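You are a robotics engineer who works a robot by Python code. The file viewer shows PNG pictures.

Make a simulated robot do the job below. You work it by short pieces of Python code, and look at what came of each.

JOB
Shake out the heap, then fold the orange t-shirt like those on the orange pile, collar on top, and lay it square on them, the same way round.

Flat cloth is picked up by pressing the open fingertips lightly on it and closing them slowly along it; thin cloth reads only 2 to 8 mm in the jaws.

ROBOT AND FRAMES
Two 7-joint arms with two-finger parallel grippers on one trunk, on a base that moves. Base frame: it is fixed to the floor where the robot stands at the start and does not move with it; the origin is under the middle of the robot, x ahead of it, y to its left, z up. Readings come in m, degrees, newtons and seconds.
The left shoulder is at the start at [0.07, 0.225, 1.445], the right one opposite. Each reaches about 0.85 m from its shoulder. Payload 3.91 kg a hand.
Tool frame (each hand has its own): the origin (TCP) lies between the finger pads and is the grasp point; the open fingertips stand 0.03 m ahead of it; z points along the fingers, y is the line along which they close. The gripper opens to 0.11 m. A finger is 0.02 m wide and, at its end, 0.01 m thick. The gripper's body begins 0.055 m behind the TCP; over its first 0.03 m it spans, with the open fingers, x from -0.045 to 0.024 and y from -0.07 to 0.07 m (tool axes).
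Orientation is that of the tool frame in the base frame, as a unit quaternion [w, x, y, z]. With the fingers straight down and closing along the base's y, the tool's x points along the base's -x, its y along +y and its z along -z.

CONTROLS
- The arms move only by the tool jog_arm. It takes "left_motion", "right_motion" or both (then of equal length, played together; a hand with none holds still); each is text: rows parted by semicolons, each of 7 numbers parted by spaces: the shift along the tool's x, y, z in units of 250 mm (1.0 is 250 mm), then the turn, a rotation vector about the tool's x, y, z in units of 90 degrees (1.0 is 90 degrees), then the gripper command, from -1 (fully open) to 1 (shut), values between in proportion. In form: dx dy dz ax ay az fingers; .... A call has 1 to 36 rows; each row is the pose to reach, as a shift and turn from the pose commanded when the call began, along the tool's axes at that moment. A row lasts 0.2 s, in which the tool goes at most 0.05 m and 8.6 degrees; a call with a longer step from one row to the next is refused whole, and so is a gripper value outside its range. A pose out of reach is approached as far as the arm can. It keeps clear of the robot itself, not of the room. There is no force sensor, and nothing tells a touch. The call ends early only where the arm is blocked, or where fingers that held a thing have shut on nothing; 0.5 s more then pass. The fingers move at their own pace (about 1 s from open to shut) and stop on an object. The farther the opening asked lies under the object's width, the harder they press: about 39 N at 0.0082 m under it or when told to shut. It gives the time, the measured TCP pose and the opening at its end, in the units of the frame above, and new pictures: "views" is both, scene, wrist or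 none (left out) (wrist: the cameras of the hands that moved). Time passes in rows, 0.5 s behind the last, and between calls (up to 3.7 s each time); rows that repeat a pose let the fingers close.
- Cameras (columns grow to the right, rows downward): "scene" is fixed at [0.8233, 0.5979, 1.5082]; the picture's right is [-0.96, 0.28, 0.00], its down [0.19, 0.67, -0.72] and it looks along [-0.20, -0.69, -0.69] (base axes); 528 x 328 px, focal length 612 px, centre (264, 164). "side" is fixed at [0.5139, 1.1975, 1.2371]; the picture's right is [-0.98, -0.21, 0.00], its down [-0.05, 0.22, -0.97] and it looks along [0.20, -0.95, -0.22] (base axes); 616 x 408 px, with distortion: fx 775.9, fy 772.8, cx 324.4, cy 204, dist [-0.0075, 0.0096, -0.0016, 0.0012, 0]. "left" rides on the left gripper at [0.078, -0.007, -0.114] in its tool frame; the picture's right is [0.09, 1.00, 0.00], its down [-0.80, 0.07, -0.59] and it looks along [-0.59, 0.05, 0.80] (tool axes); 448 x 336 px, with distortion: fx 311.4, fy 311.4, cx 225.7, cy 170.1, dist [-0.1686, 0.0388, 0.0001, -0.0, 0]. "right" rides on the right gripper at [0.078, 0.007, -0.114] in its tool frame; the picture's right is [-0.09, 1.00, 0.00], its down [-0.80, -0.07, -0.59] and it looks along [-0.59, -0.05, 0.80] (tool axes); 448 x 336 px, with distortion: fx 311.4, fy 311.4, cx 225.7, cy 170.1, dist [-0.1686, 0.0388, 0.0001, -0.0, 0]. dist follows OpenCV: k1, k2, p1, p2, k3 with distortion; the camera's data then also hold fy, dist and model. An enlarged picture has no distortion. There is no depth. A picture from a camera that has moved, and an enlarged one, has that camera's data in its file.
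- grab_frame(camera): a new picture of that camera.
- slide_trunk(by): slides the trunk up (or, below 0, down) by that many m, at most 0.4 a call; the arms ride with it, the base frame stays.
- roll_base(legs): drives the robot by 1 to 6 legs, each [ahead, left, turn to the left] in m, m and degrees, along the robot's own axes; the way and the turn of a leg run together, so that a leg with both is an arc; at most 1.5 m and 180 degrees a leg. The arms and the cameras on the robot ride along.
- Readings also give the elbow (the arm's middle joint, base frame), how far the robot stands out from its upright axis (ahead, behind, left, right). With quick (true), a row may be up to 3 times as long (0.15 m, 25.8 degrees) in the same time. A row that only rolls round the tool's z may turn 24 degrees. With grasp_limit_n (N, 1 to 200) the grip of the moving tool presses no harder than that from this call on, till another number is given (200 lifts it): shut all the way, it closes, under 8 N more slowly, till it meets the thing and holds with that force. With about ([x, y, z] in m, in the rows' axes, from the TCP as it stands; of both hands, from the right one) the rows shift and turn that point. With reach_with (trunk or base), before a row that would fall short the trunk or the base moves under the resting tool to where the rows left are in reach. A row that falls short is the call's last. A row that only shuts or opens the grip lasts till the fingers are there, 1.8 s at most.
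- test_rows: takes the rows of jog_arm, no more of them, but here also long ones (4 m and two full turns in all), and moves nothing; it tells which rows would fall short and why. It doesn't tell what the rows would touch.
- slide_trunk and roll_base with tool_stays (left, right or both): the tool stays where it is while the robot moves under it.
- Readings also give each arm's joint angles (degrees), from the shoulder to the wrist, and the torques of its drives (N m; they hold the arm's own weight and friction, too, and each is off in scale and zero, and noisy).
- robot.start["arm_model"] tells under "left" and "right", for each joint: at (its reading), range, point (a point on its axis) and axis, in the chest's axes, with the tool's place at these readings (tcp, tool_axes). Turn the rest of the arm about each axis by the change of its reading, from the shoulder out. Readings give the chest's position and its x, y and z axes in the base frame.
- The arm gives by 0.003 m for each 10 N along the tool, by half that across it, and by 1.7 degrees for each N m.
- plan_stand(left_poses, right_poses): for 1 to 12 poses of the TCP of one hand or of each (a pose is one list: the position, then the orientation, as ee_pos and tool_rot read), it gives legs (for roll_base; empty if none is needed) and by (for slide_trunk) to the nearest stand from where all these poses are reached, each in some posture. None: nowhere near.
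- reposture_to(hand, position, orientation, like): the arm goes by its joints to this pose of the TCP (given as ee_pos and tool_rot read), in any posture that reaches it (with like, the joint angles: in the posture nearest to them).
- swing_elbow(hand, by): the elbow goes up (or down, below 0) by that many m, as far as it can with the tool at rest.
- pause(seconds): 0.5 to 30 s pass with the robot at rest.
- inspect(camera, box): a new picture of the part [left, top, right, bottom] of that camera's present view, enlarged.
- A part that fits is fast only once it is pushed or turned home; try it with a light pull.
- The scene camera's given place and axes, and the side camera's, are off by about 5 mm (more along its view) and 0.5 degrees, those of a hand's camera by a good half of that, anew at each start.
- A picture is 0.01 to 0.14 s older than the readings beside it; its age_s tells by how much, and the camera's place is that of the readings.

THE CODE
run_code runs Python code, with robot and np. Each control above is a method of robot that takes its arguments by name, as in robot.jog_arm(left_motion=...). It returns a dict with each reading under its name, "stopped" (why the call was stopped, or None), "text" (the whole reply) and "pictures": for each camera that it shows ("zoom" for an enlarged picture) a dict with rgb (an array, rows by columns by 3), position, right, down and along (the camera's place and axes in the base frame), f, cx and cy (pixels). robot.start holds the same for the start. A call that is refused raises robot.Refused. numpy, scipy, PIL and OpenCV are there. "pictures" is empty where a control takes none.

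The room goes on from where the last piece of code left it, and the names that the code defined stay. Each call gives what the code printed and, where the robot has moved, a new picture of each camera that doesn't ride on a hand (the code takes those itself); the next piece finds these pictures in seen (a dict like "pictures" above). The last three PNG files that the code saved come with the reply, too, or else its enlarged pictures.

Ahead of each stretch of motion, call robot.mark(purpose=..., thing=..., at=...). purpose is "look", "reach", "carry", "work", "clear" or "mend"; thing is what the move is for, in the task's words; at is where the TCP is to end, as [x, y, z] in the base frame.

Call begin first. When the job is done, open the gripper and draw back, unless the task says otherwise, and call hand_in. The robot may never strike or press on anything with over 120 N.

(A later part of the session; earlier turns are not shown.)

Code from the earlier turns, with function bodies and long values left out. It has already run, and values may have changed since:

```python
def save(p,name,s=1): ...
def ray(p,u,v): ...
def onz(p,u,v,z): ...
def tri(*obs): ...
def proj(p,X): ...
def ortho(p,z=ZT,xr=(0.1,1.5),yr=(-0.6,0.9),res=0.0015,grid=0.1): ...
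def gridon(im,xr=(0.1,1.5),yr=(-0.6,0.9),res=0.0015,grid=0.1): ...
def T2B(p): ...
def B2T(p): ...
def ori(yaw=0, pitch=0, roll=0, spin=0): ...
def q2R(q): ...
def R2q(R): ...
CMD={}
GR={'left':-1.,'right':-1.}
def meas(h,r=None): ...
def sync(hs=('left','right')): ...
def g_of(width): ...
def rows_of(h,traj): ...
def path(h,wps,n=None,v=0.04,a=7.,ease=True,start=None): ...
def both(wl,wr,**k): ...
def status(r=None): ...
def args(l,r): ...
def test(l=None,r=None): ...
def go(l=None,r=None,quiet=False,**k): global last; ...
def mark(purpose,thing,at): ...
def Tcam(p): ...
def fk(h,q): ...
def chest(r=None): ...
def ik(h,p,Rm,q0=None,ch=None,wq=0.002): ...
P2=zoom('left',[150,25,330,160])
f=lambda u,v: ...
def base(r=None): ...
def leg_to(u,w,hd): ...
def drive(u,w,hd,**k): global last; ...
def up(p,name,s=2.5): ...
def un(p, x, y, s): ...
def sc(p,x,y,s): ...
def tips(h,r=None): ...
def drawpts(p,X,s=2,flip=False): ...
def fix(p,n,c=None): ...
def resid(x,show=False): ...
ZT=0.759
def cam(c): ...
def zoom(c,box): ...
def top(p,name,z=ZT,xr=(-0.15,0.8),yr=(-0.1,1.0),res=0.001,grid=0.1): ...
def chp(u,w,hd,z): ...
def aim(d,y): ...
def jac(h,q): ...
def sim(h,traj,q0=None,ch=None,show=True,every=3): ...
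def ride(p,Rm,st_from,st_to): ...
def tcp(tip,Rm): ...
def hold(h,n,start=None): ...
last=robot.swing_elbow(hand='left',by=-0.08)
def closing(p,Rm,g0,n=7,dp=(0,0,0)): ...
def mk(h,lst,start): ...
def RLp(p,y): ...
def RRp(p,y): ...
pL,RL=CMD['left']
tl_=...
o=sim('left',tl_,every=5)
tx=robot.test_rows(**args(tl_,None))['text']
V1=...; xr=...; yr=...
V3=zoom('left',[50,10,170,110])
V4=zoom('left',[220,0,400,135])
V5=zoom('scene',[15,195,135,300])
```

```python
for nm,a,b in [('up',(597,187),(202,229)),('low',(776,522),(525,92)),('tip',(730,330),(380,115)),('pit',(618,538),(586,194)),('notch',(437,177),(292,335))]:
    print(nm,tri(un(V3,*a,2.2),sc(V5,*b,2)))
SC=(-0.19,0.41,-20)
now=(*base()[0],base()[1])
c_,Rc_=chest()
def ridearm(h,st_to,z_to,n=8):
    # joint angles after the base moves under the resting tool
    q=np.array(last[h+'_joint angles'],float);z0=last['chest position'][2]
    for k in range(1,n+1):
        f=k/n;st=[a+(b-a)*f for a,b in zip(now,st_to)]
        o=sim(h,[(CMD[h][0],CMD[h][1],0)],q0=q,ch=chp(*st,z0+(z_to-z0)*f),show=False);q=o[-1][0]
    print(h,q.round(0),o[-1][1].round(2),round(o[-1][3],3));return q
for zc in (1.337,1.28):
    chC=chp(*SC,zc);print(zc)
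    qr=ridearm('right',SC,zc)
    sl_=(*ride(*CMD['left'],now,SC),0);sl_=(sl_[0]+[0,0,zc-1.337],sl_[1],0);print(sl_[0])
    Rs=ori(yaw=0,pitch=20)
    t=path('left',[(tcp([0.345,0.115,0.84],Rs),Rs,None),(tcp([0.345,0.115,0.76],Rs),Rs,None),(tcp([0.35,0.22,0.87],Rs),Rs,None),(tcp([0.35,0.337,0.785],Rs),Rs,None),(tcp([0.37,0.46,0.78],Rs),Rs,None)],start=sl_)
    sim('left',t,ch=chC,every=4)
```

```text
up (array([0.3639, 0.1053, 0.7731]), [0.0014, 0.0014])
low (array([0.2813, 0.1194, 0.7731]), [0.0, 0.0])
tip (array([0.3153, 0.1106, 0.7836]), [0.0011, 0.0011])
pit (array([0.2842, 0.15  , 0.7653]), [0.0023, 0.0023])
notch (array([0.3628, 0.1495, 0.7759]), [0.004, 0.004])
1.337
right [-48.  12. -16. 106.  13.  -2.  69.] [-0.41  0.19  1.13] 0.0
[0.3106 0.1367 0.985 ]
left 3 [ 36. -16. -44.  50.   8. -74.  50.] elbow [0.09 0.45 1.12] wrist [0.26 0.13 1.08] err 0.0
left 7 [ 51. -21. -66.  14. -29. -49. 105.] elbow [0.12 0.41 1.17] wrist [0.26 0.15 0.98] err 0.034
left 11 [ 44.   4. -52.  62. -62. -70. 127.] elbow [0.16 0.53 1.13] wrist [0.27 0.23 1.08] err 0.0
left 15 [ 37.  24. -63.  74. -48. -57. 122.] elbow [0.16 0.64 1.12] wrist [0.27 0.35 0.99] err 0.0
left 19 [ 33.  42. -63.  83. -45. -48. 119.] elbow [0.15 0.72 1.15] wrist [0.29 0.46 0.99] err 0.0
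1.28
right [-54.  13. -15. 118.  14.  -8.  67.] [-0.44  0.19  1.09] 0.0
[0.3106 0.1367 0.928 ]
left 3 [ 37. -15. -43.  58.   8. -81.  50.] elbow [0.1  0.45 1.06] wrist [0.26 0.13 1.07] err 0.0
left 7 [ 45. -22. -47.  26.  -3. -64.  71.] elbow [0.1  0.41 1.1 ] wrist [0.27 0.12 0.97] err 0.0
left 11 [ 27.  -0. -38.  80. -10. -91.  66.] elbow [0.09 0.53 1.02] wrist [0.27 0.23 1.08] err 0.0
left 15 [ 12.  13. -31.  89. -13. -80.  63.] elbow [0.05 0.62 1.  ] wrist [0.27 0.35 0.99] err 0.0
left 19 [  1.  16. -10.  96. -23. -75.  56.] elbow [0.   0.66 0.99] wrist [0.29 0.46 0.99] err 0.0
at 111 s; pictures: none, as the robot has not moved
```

```python
def Rf(sp,y,p=55): return ori(yaw=y,pitch=p,spin=sp)
wr=[(tcp(p,Rm),Rm,None) for p,Rm in [([0.053,0.163,0.812],Rf(-38,-12)),([0.062,0.212,0.83],Rf(0,-12,54)),([0.075,0.256,0.815],Rf(38,-15,52)),([0.082,0.272,0.792],Rf(62,-18,52))]]
wl=[([0.17,0.56,0.96],ori(yaw=-15,pitch=27),None)]
tr_=path('right',wr,a=8);tl_=path('left',wl,n=8);tl_+=hold('left',len(tr_)-8,tl_[-1])
o=sim('right',tr_,every=4);sim('left',tl_[:8],every=8);tx=robot.test_rows(**args(tl_,tr_))['text'];print(tx)
if 'every' in tx and min(x[1][1] for x in o)>0.13:
    mark('work','fold the right side of the t-shirt',tr_[-1][0])
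    go(l=tl_,r=tr_)
    W1=cam('scene');save(W1,'s.png',2)
    top(W1,'o2.png',z=0.77,xr=xr,yr=yr,res=0.0006,grid=0.05)
    W2=zoom('side',[205,255,505,408]);save(W2,'z1.png',2)
```

```text
right 3 [-31.  23.  -6. 101.   8. -16.  67.] elbow [-0.45  0.2   1.09] wrist [-0.12  0.2   0.93] err 0.0
right 7 [-29.  29. -16. 105.  17. -22.  42.] elbow [-0.44  0.17  1.1 ] wrist [-0.12  0.23  0.95] err 0.0
right 11 [-23.  31. -28. 105.  27. -28.  13.] elbow [-0.42  0.16  1.09] wrist [-0.1   0.27  0.96] err 0.0
right 15 [-14.  30. -40. 100.  37. -32. -16.] elbow [-0.38  0.16  1.08] wrist [-0.09  0.31  0.95] err 0.0
right 18 [ -9.  29. -47.  94.  41. -33. -30.] elbow [-0.36  0.17  1.07] wrist [-0.08  0.33  0.93] err 0.0
left 7 [  4.   7. -20. 107. -12. -81.  27.] elbow [-0.21  0.77  1.04] wrist [0.09 0.58 1.13] err 0.0
every row is in reach
left tcp [0.1702 0.5605 0.9614] z [ 0.44 -0.12 -0.89] y [ 0.26  0.97 -0.  ] w 0.0598 elbow [-0.208  0.772  1.041] q [3.2, 7.7, -20.7, 108.0, -11.0, -81.8, 26.6]
right tcp [0.06   0.2796 0.8123] z [ 0.75 -0.24 -0.61] y [-0.37  0.62 -0.69] w 0.0021 elbow [-0.36   0.172  1.07 ] q [-10.4, 28.7, -45.8, 95.1, 41.4, -32.1, -31.0]
base [-0.3476  0.5294] -7.6 chest z 1.3377 t 115.8 stopped None
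at 116 s; pictures: scene, side, s.png, o2.png, z1.png
```

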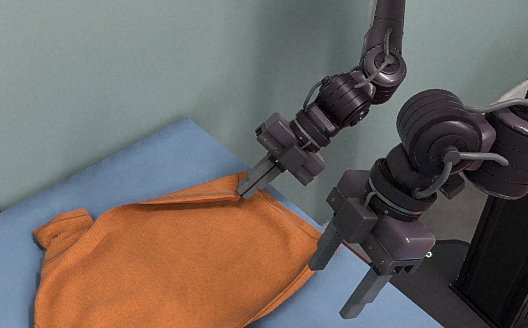

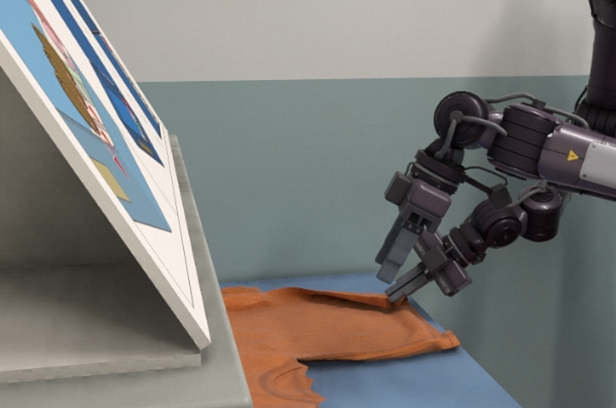

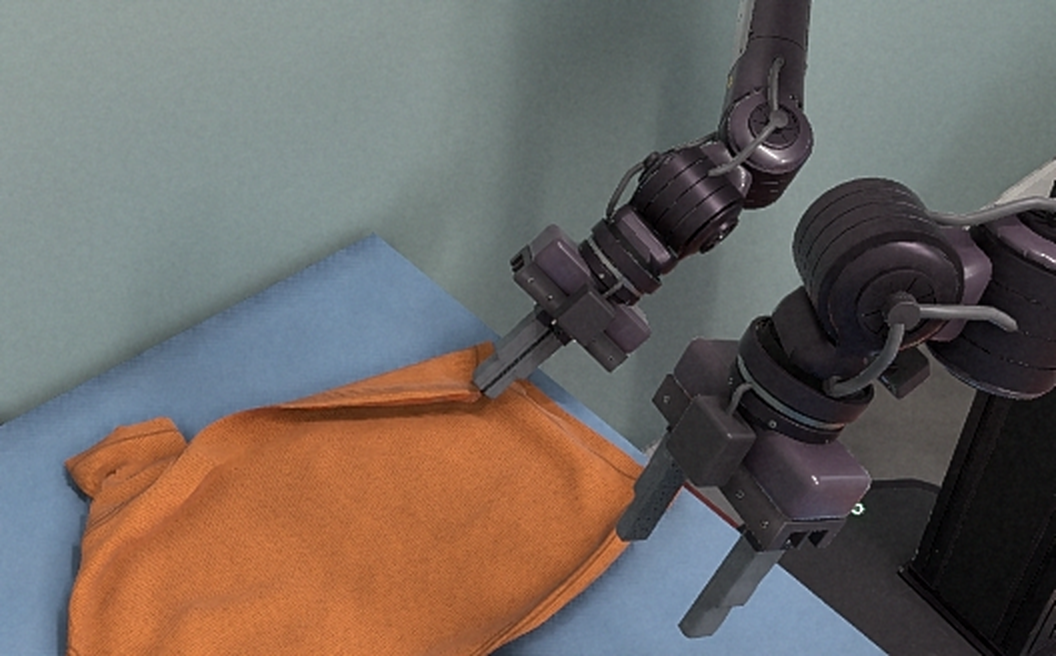

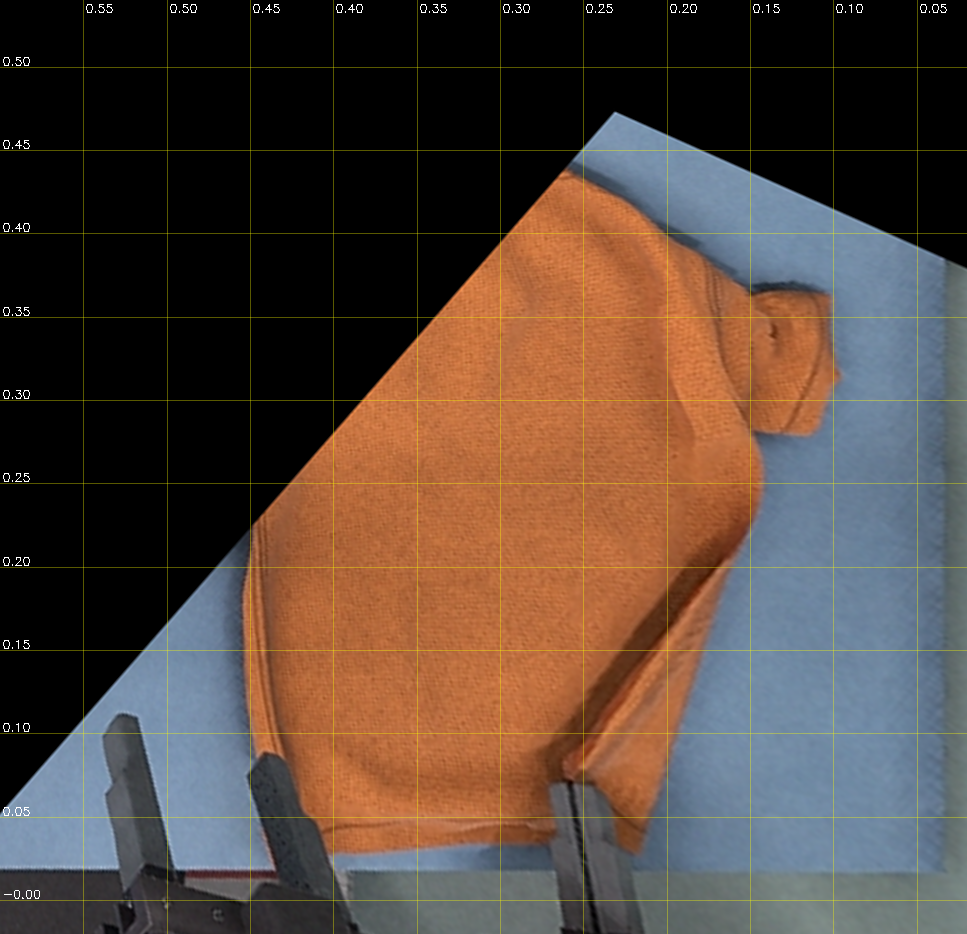

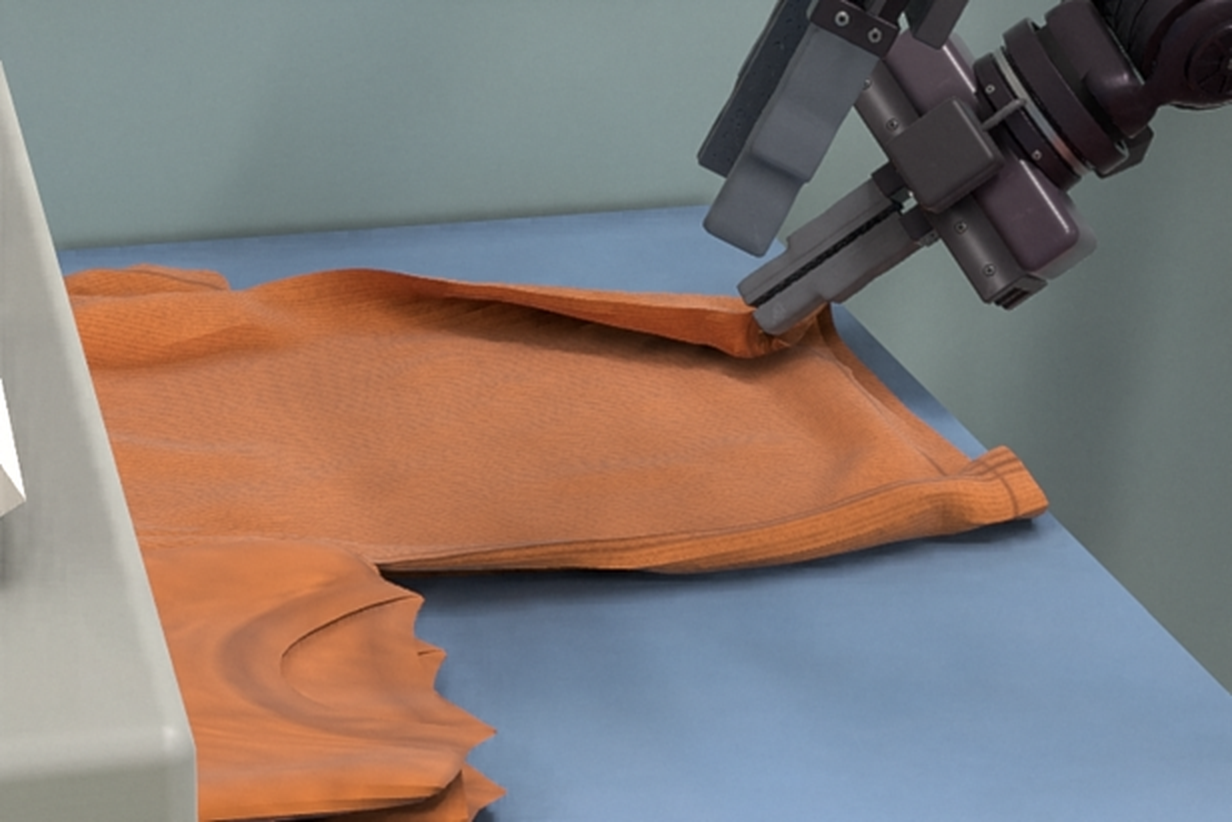

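```python
RR=CMD['right'][1];p=tcp([0.079,0.267,0.781],RR)
go18=g_of(0.018)
t=[((CMD['right'][0]+p)/2,RR,1.),(p,RR,1.),(p,RR,go18),(p-0.004*RR[:,2],RR,go18)]
t+=path('right',[(p-0.035*RR[:,2],RR,None),([0.05,0.26,0.90],ori(yaw=-8,pitch=36,spin=30),g_of(0.05)),([0.13,0.22,0.93],ori(yaw=-5,pitch=22),None)],start=t[-1],a=8)
o=sim('right',t,every=4);tx=robot.test_rows(**args(None,t))['text'];print(tx)
if 'every' in tx and min(x[1][1] for x in o)>0.13:
    mark('clear','right hem corner of the t-shirt',t[-1][0])
    go(r=t)
    W1=cam('scene');save(W1,'s.png',2)
    W2=zoom('side',[205,255,505,408]);save(W2,'z1.png',2)
    W3=cam('right');up(W3,'r.png',2.2)
```

```text
right 3 [-11.  29. -46.  93.  40. -31. -30.] elbow [-0.36  0.17  1.07] wrist [-0.09  0.32  0.92] err 0.0
right 7 [-18.  34. -34. 113.  28. -48. -17.] elbow [-0.39  0.15  1.09] wrist [-0.09  0.31  1.01] err 0.0
right 11 [-14.  10.  -1. 115. -18. -70.   8.] elbow [-0.37  0.26  1.05] wrist [-0.01  0.26  1.09] err 0.0
right 14 [  1.  -1.   8. 103. -19. -82.   9.] elbow [-0.28  0.3   1.04] wrist [0.06 0.23 1.11] err 0.0
every row is in reach
left tcp [0.1702 0.5607 0.9615] z [ 0.44 -0.12 -0.89] y [ 0.26  0.97 -0.  ] w 0.0598 elbow [-0.208  0.773  1.041] q [3.1, 7.8, -20.8, 108.2, -10.9, -81.8, 26.6]
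right tcp [0.1305 0.2202 0.9314] z [ 0.38 -0.03 -0.93] y [0.09 1.   0.  ] w 0.0501 elbow [-0.286  0.301  1.038] q [0.3, -1.6, 8.2, 104.5, -19.3, -82.3, 8.8]
base [-0.3476  0.5294] -7.6 chest z 1.3376 t 119.6 stopped None
at 120 s; pictures: scene, side, s.png, z1.png, r.png
```

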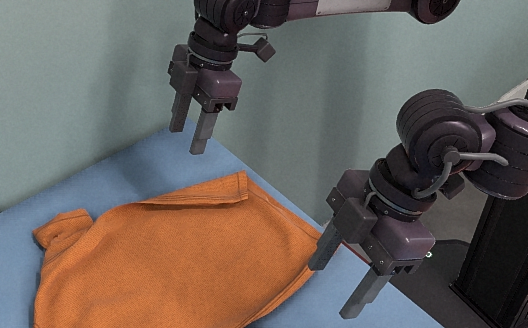

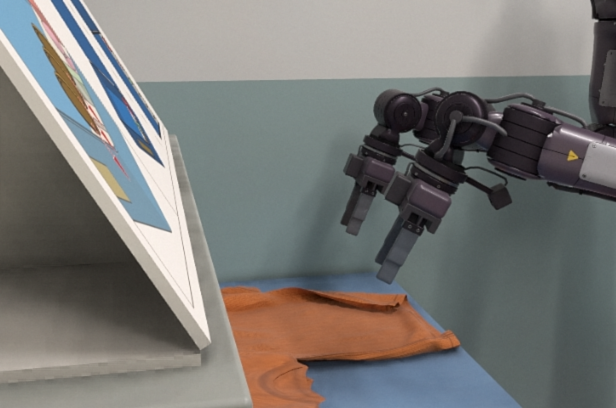

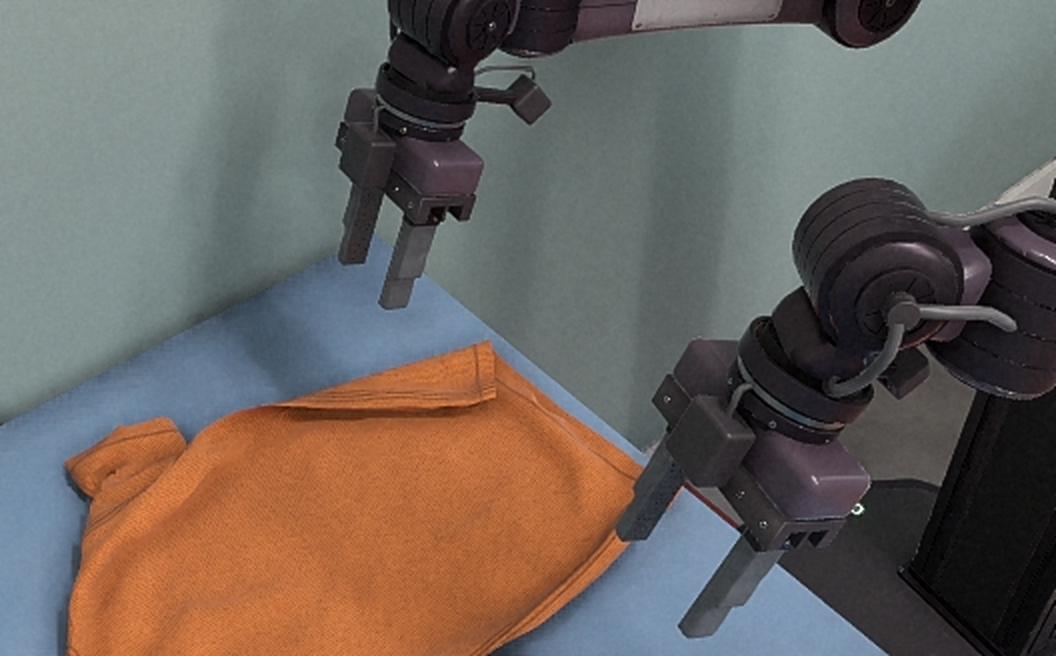

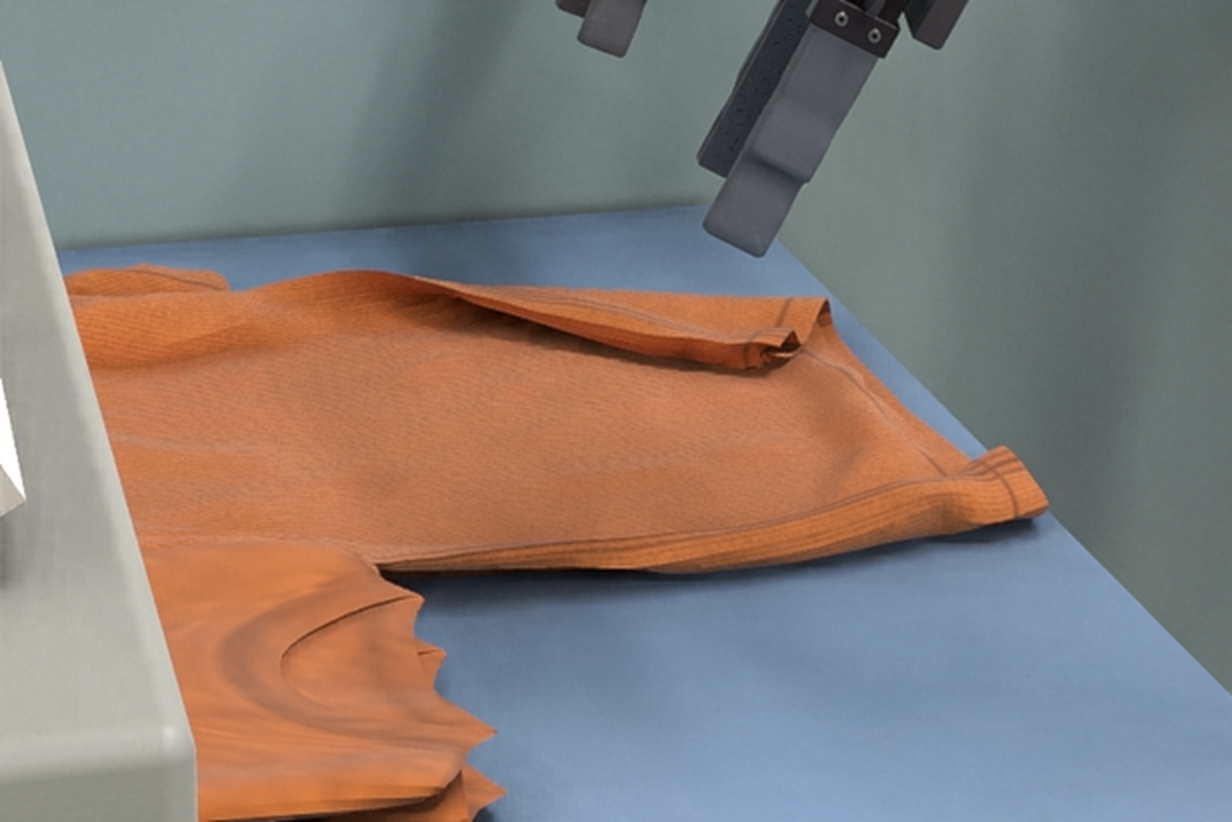

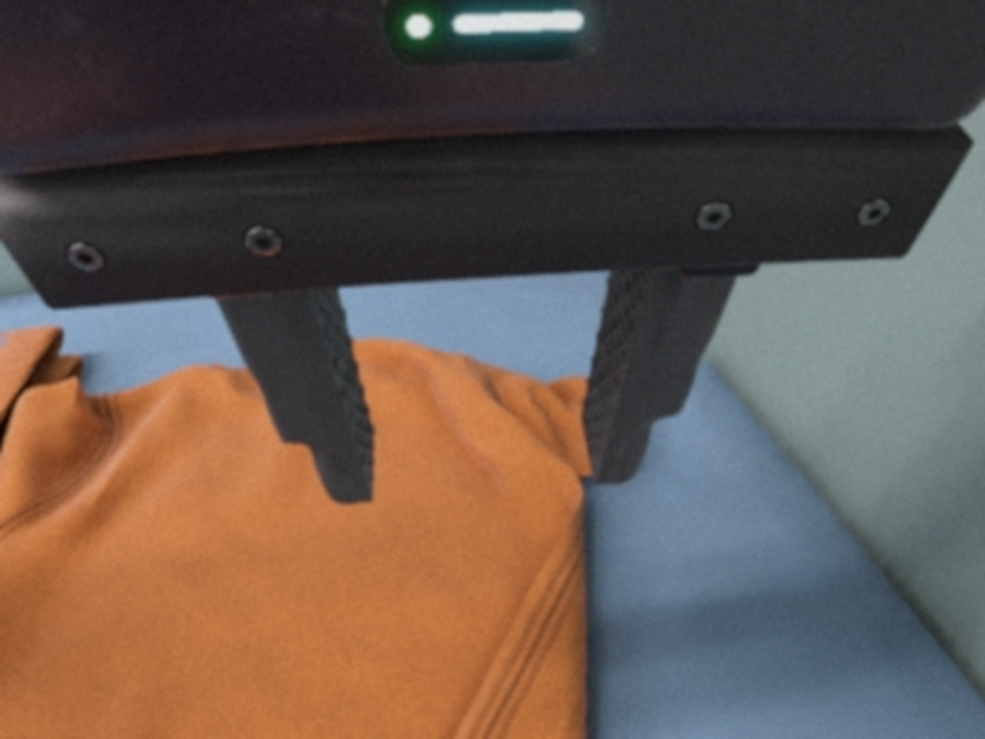

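```python
mark('reach','right sleeve of the t-shirt',[0.34,0.115,0.79])
drive(-0.205,0.43,-4)
X1=cam('right');up(X1,'r.png',2.2)
X2=cam('left');up(X2,'l.png',2.2)
X3=cam('scene');top(X3,'o2.png',z=0.772,xr=xr,yr=yr,res=0.0006,grid=0.05)
```

```text
left tcp [0.3087 0.4952 0.9614] z [ 0.44 -0.09 -0.89] y [ 0.19  0.98 -0.  ] w 0.0598 elbow [-0.083  0.682  1.041] q [3.1, 7.8, -20.8, 108.2, -10.9, -81.8, 26.6]
right tcp [0.2907 0.153  0.9318] z [ 0.38 -0.01 -0.93] y [0.03 1.   0.  ] w 0.0501 elbow [-0.131  0.207  1.038] q [0.2, -1.6, 8.1, 104.7, -19.3, -82.3, 8.8]
base [-0.207   0.4306] -4.2 chest z 1.3376 t 121.7 stopped None
at 122 s; pictures: scene, side, r.png, l.png, o2.png
```

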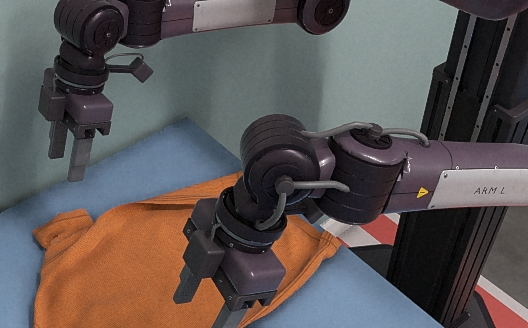

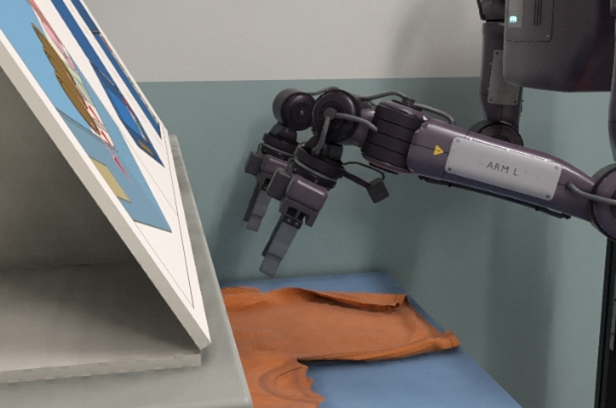

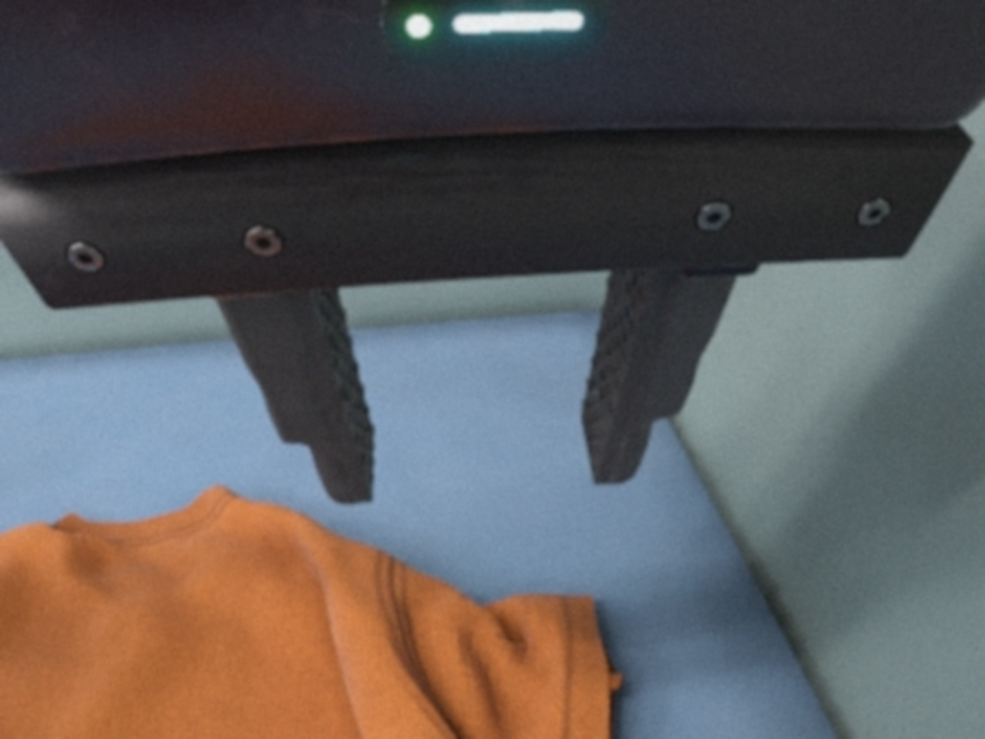

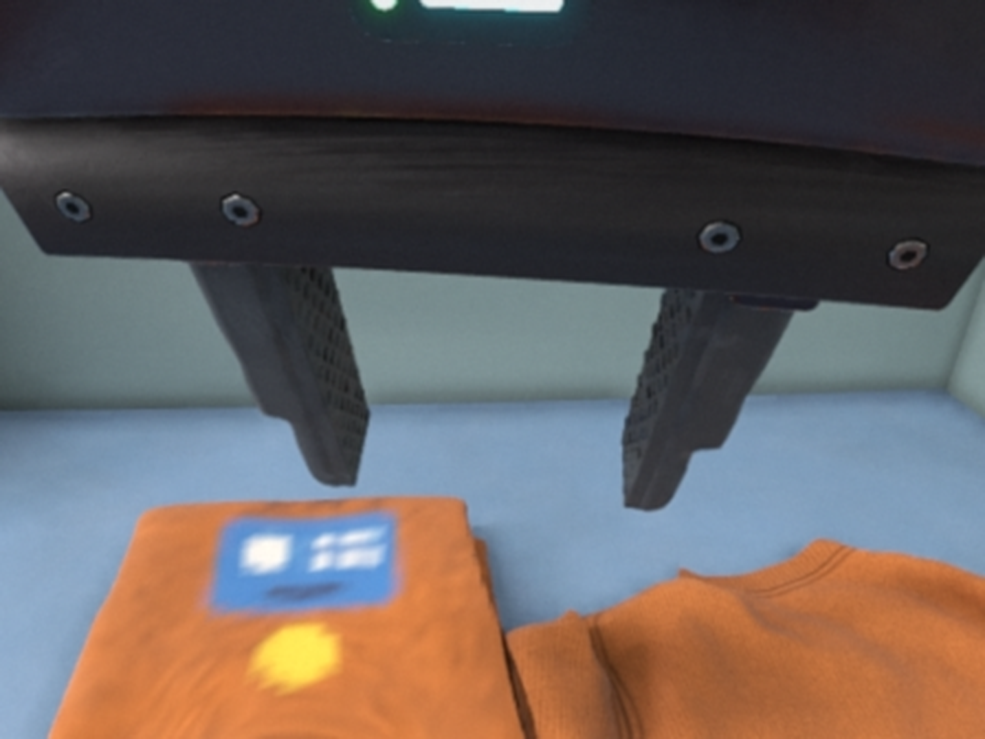

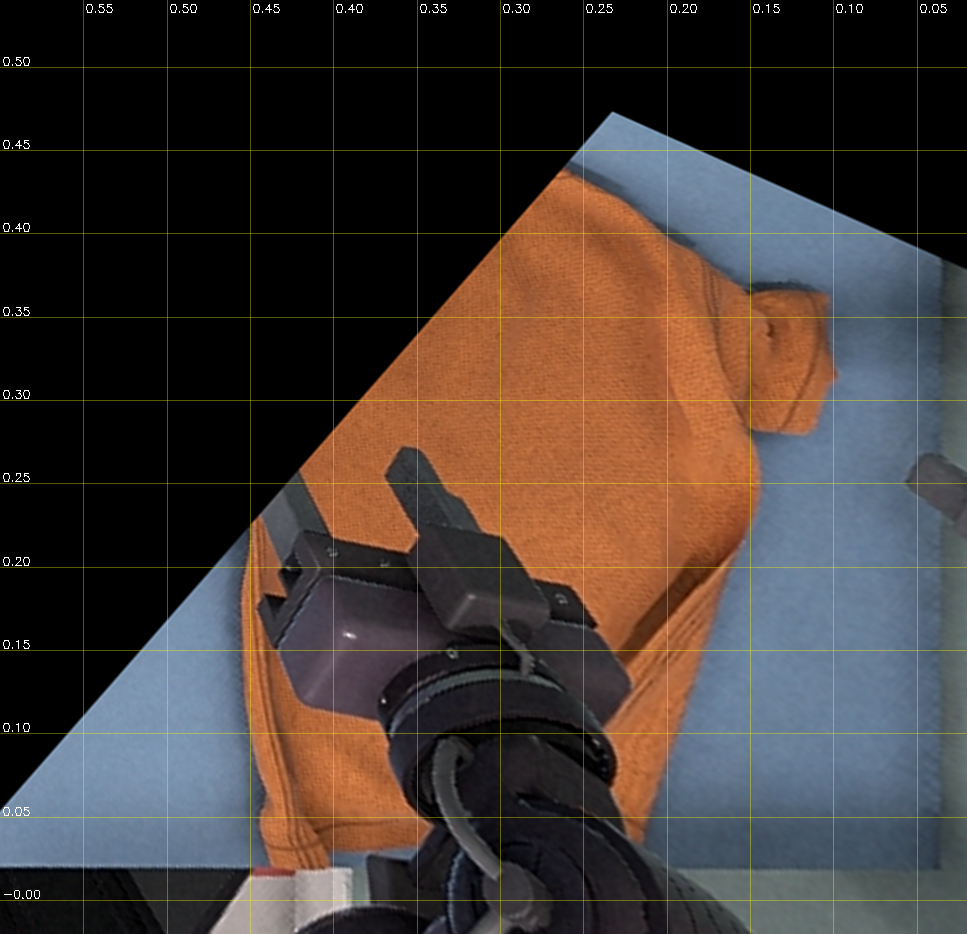

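```python
print('collar R',tri(un(X1,220,487,2.2),un(X2,822,540,2.2),un(V1,553,506,2.4)))
print('collar L',tri(un(X1,72,515,2.2),un(X2,682,570,2.2),un(V1,413,520,2.4)))
print('shoulder R',tri(un(X1,390,555,2.2),sc(V5,268,443,2)))
print('shoulder L',tri(un(X2,592,614,2.2),un(V4,518,141,2.4)))
print('L ruck',tri(un(X2,572,611,2.2),un(V4,460,104,2.4)))
print('L fold top',tri(un(X2,506,634,2.2),un(V4,308,148,2.4)))
print('R cuff up',tri(un(X1,594,598,2.2),sc(V5,202,229,2)))
print('R notch',tri(un(X1,485,605,2.2),sc(V5,292,338,2)))
print('yellow',tri(un(X2,296,656,2.2),(fix(P2,'left'),*un(P2,559,293,2.5)[1:])))
print('hem R corner',tri(sc(W1,495,399,2),sc(W2,797,345,2)),'crease',tri(sc(W1,490,343,2),sc(W2,827,300,2)))
print('wall base',onz(*un(X1,835,735,2.2),ZT),onz(*un(X1,680,425,2.2),ZT))
```

```text
collar R (array([0.4532, 0.2788, 0.777 ]), [0.0013, 0.0003, 0.0011])
collar L (array([0.4508, 0.3647, 0.766 ]), [0.001, 0.0007, 0.0006])
shoulder R (array([0.3844, 0.1886, 0.7864]), [0.0006, 0.0006])
shoulder L (array([0.4108, 0.4275, 0.7809]), [0.0013, 0.0013])
L ruck (array([0.4004, 0.4407, 0.798 ]), [0.0007, 0.0007])
L fold top (array([0.3921, 0.4716, 0.7934]), [0.001, 0.001])
R cuff up (array([0.3636, 0.1033, 0.7694]), [0.0003, 0.0003])
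R notch (array([0.3637, 0.1507, 0.772 ]), [0.0013, 0.0013])
yellow (array([0.3841, 0.5586, 0.796 ]), [0.0002, 0.0002])
hem R corner (array([0.0684, 0.2773, 0.778 ]), [0.0038, 0.0038]) crease (array([0.0351, 0.227 , 0.7795]), [0.0003, 0.0003])
wall base [0.2899 0.0249 0.759 ] [0.4914 0.0185 0.759 ]
at 122 s; pictures: none, as the robot has not moved
```

```python
Rs=ori(yaw=-11,pitch=17);tipS=np.array([0.342,0.119,0.7625])
t=path('right',[(tcp(tipS+[-0.004,0.002,0.045],Rs),Rs,g_of(0.05))],v=0.035)
t+=path('right',[(tcp(tipS,Rs),Rs,None)],start=t[-1],v=0.018,ease=False)
o=sim('right',t,every=3);tx=robot.test_rows(**args(None,t))['text'];print(tx)
if 'every' in tx and min(x[1][1] for x in o)>0.12:
    mark('reach','right sleeve of the t-shirt',t[-1][0])
    go(r=t);print(last['right_joint torques'],tips('right')[:,2].min())
    X4=zoom('right',[120,30,330,190]);up(X4,'r.png',2.2)
    X5=zoom('scene',[0,170,130,280]);save(X5,'z2.png',1.8)
```

```text
right 2 [  5.   3.   5.  92. -15. -77.  12.] elbow [-0.11  0.18  1.04] wrist [0.25 0.14 1.06] err 0.0
right 5 [ 10.   5.   3.  78. -10. -71.  14.] elbow [-0.08  0.17  1.05] wrist [0.27 0.13 1.02] err 0.0
right 8 [ 12.   6.   1.  68.  -9. -64.  14.] elbow [-0.07  0.16  1.05] wrist [0.28 0.13 0.97] err 0.0
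every row is in reach
left tcp [0.308  0.4957 0.9615] z [ 0.45 -0.09 -0.89] y [ 0.19  0.98 -0.  ] w 0.0598 elbow [-0.083  0.683  1.041] q [3.2, 7.8, -20.8, 108.1, -10.9, -81.8, 26.6]
right tcp [0.3343 0.1209 0.7943] z [ 0.29 -0.06 -0.95] y [0.19 0.98 0.  ] w 0.0499 elbow [-0.074  0.167  1.05 ] q [11.7, 5.7, 1.3, 69.8, -8.6, -64.0, 13.8]
base [-0.207   0.4306] -4.2 chest z 1.3378 t 124.1 stopped None
[8.46, 1.61, 0.14, 6.39, 0.11, -0.07, 0.05] 0.7626201120226127
at 124 s; pictures: scene, side, r.png, z2.png
```

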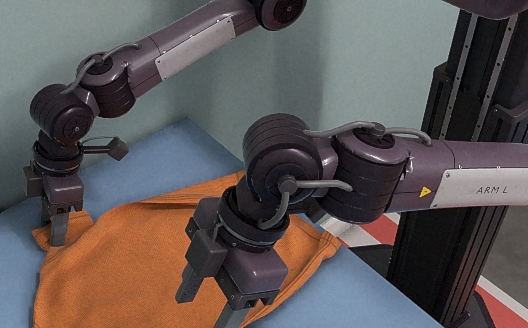

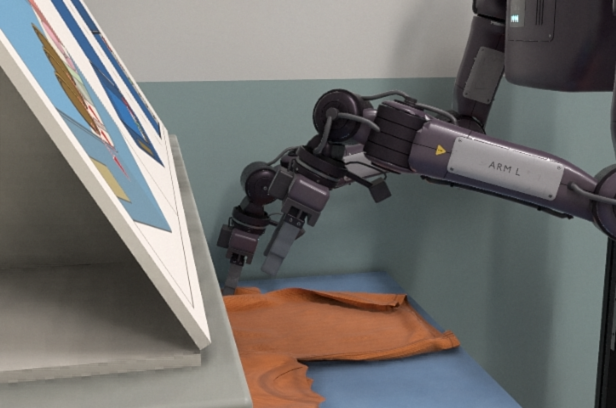

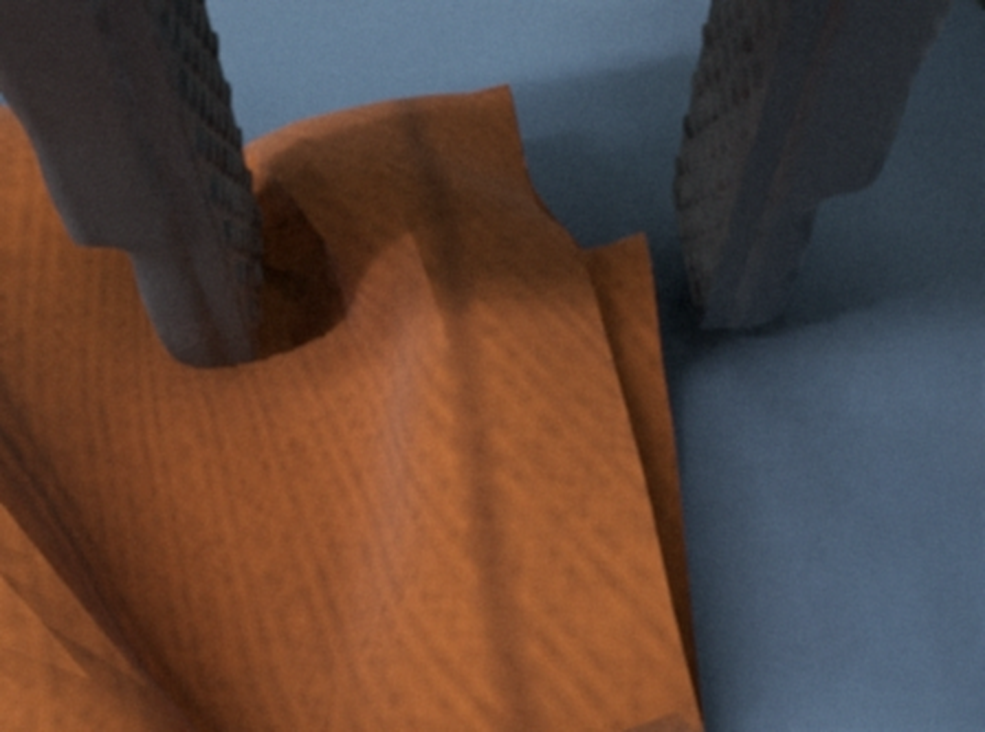

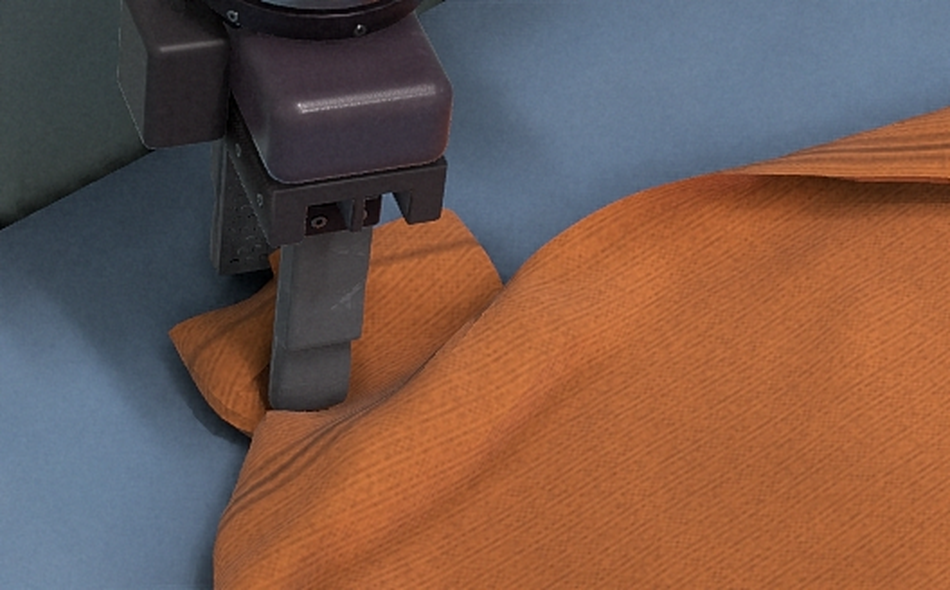

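```python
p=tcp(tipS+[0,0,-0.002],Rs)
def closing(p,Rm,g0,n=6,dp=(0,0,0)):
    gs=list(np.linspace(g0,0.9,n+1)[1:]);dp=np.array(dp,float)
    return [(p+dp*(k+1)/n,Rm,float(g)) for k,g in enumerate(gs)]+[(p+dp,Rm,1.0)]
t=[(p,Rs,GR['right'])]+closing(p,Rs,GR['right'],n=4)
go(r=t);print(last['right_joint torques'],tips('right')[:,2].min())
X4=zoom('right',[120,30,330,190]);up(X4,'r.png',2.2)
X5=zoom('scene',[0,170,130,280]);save(X5,'z2.png',1.8)
```

```text
left tcp [0.3082 0.496  0.9616] z [ 0.45 -0.09 -0.89] y [ 0.19  0.98 -0.  ] w 0.0598 elbow [-0.083  0.682  1.041] q [3.2, 7.7, -20.7, 108.1, -10.9, -81.8, 26.6]
right tcp [0.3352 0.121  0.7942] z [ 0.29 -0.05 -0.95] y [0.19 0.98 0.  ] w 0.0064 elbow [-0.073  0.167  1.05 ] q [11.9, 5.6, 1.5, 69.5, -8.9, -63.9, 13.6]
base [-0.207   0.4306] -4.2 chest z 1.3377 t 130.7 stopped None
[7.05, 2.04, 0.89, 4.68, 0.16, -0.27, -0.03] 0.762545556415688
at 131 s; pictures: scene, side, r.png, z2.png
```

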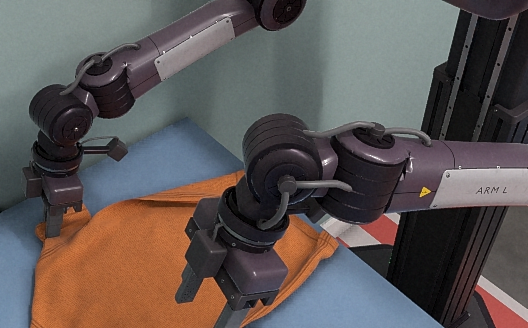

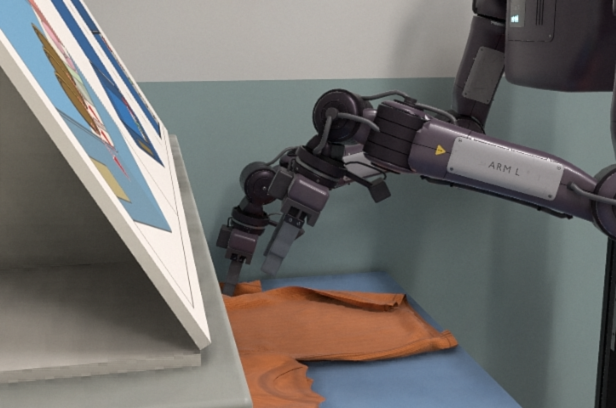

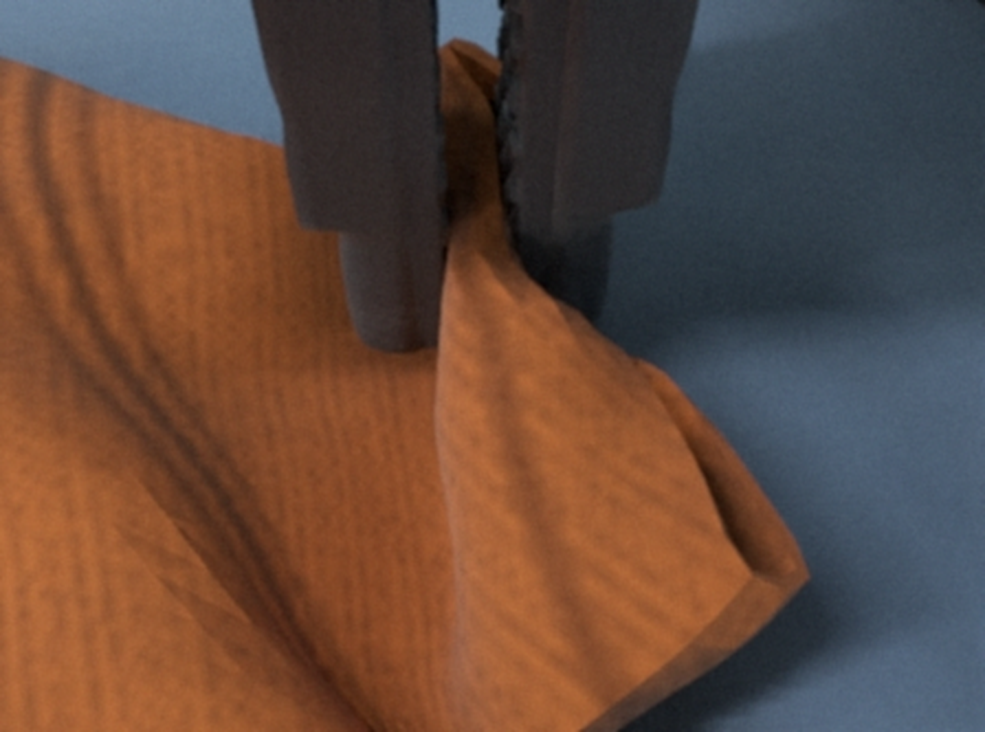

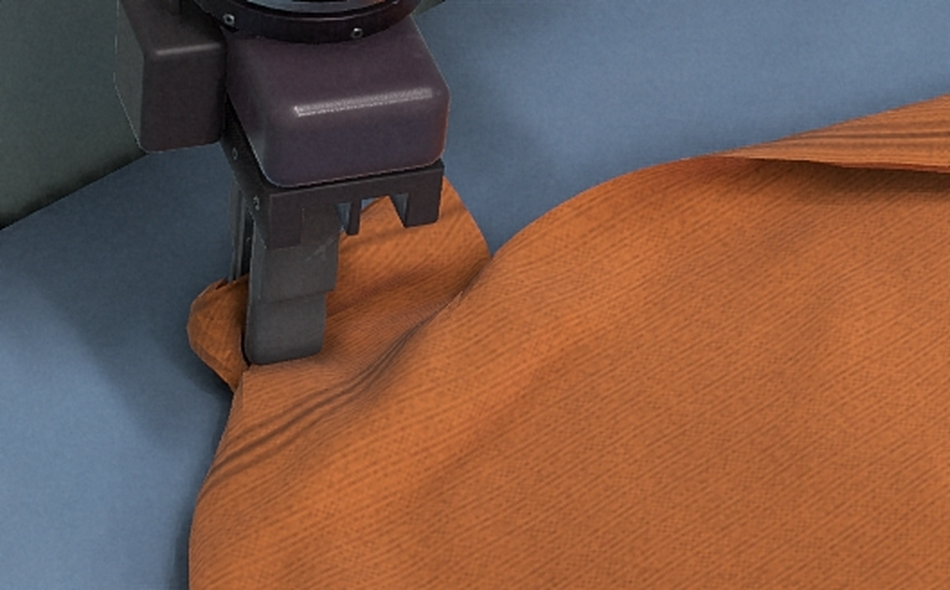

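```python
ZT=0.762
X6=cam('left');X7=cam('scene');X8=cam('right')
up(X6,'l.png',2.2)
top(X7,'o2.png',z=0.772,xr=xr,yr=yr,res=0.0006,grid=0.05)
top(X6,'o1.png',z=0.775,xr=(0.3,0.54),yr=yr,res=0.0006,grid=0.05)
```

```text
at 131 s; pictures: l.png, o2.png, o1.png
```

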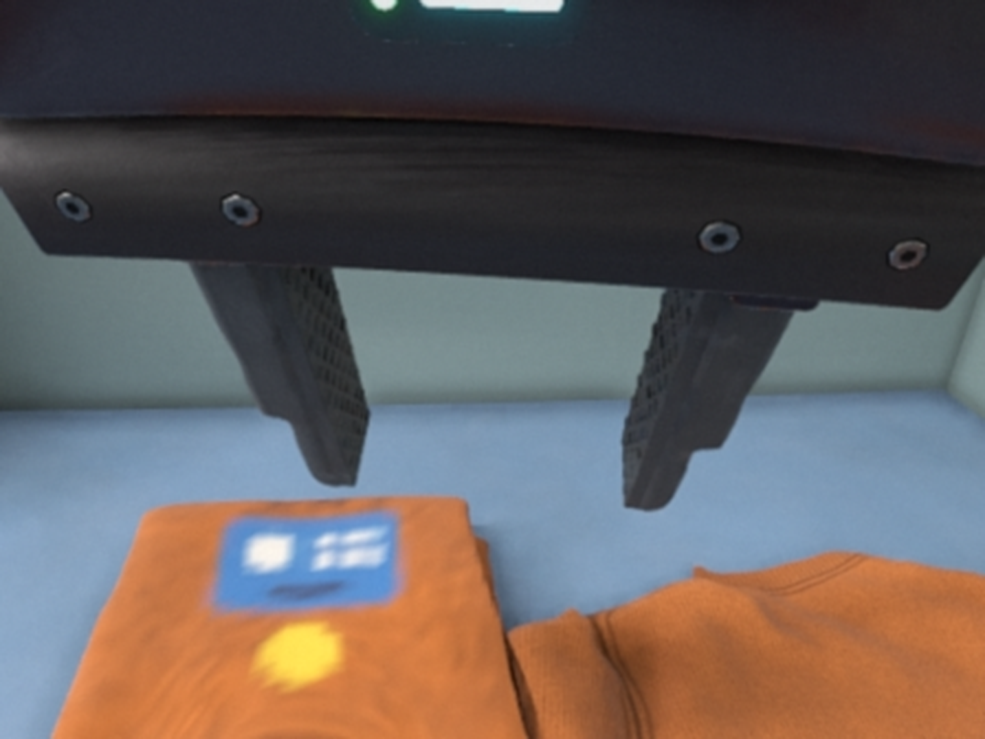

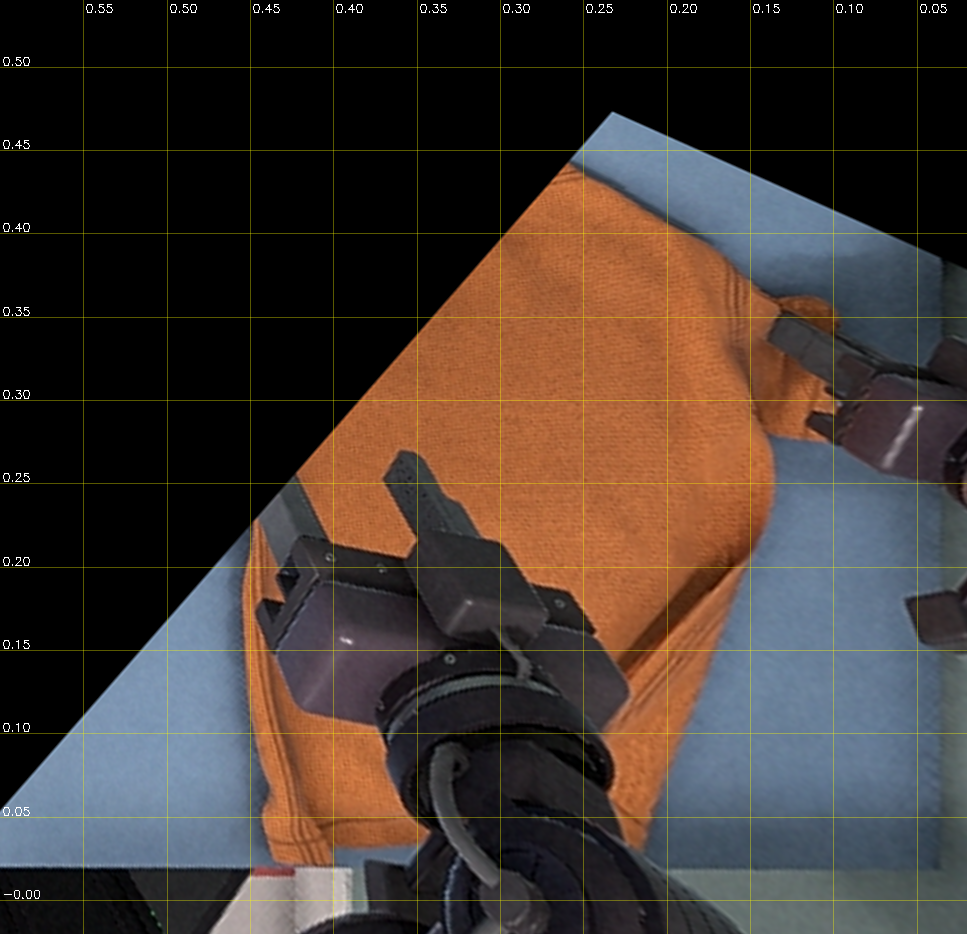

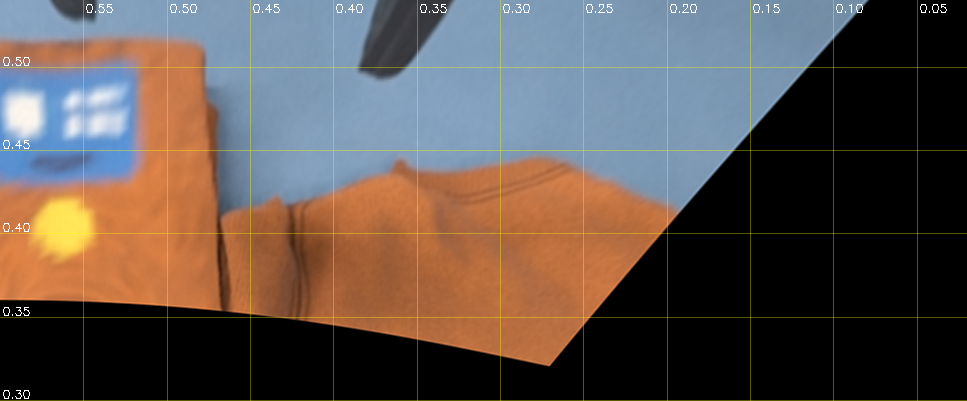

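```python
def Rq(r,y=-8,p=17): return ori(yaw=y,pitch=p,roll=r)
wr=[(tcp(p,Rm),Rm,None) for p,Rm in [([0.342,0.133,0.808],Rq(0,-11)),([0.343,0.18,0.852],Rq(-3,-8)),([0.344,0.235,0.862],Rq(-9,-5)),([0.345,0.29,0.832],Rq(-17,-2)),([0.345,0.322,0.786],Rq(-24,0))]]
tr_=path('right',wr,v=0.024)
tl_=path('left',[([0.27,0.60,0.94],ori(yaw=-42,pitch=24),None)],n=8);tl_+=hold('left',len(tr_)-8,tl_[-1])
o=sim('right',tr_,every=4);sim('left',tl_[:8],every=8);tx=robot.test_rows(**args(tl_,tr_))['text'];print(tx)
if 'every' in tx and min(x[1][1] for x in o)>0.12:
    mark('work','fold the right side of the t-shirt',tr_[-1][0])
    go(l=tl_,r=tr_)
    Y1=cam('scene');save(Y1,'s.png',2)
    Y2=cam('right');up(Y2,'r.png',2.2)
    Y3=cam('left');up(Y3,'l.png',2.2)
```

```text
right 3 [ 11.   5.  -1.  80.  -8. -74.  15.] elbow [-0.08  0.17  1.05] wrist [0.28 0.16 1.03] err 0.0
right 7 [ 14.   8. -19.  85.  -1. -82.  22.] elbow [-0.07  0.16  1.05] wrist [0.28 0.24 1.07] err 0.0
right 11 [ 24.   9. -43.  74.   7. -84.  33.] elbow [-0.02  0.16  1.07] wrist [0.29 0.35 1.04] err 0.0
right 15 [ 31.   0. -57.  54.  11. -79.  40.] elbow [0.01 0.21 1.09] wrist [0.29 0.41 0.98] err 0.0
left 7 [  3. -22.  29. 106. -54. -88. -15.] elbow [-0.1   0.55  1.06] wrist [0.22 0.64 1.1 ] err 0.014
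every row is in reach
left tcp [0.2693 0.5994 0.9397] z [ 0.3  -0.27 -0.91] y [0.67 0.75 0.  ] w 0.0598 elbow [-0.018  0.877  1.169] q [22.3, 53.2, -37.4, 109.2, -64.2, -32.3, 75.1]
right tcp [0.3366 0.3332 0.8111] z [ 0.27 -0.4  -0.88] y [ 0.12  0.91 -0.39] w 0.0035 elbow [0.01  0.2   1.084] q [30.4, 1.5, -57.3, 56.4, 12.1, -80.0, 39.3]
base [-0.207   0.4306] -4.2 chest z 1.3376 t 136.8 stopped None
at 137 s; pictures: scene, side, s.png, r.png, l.png
```

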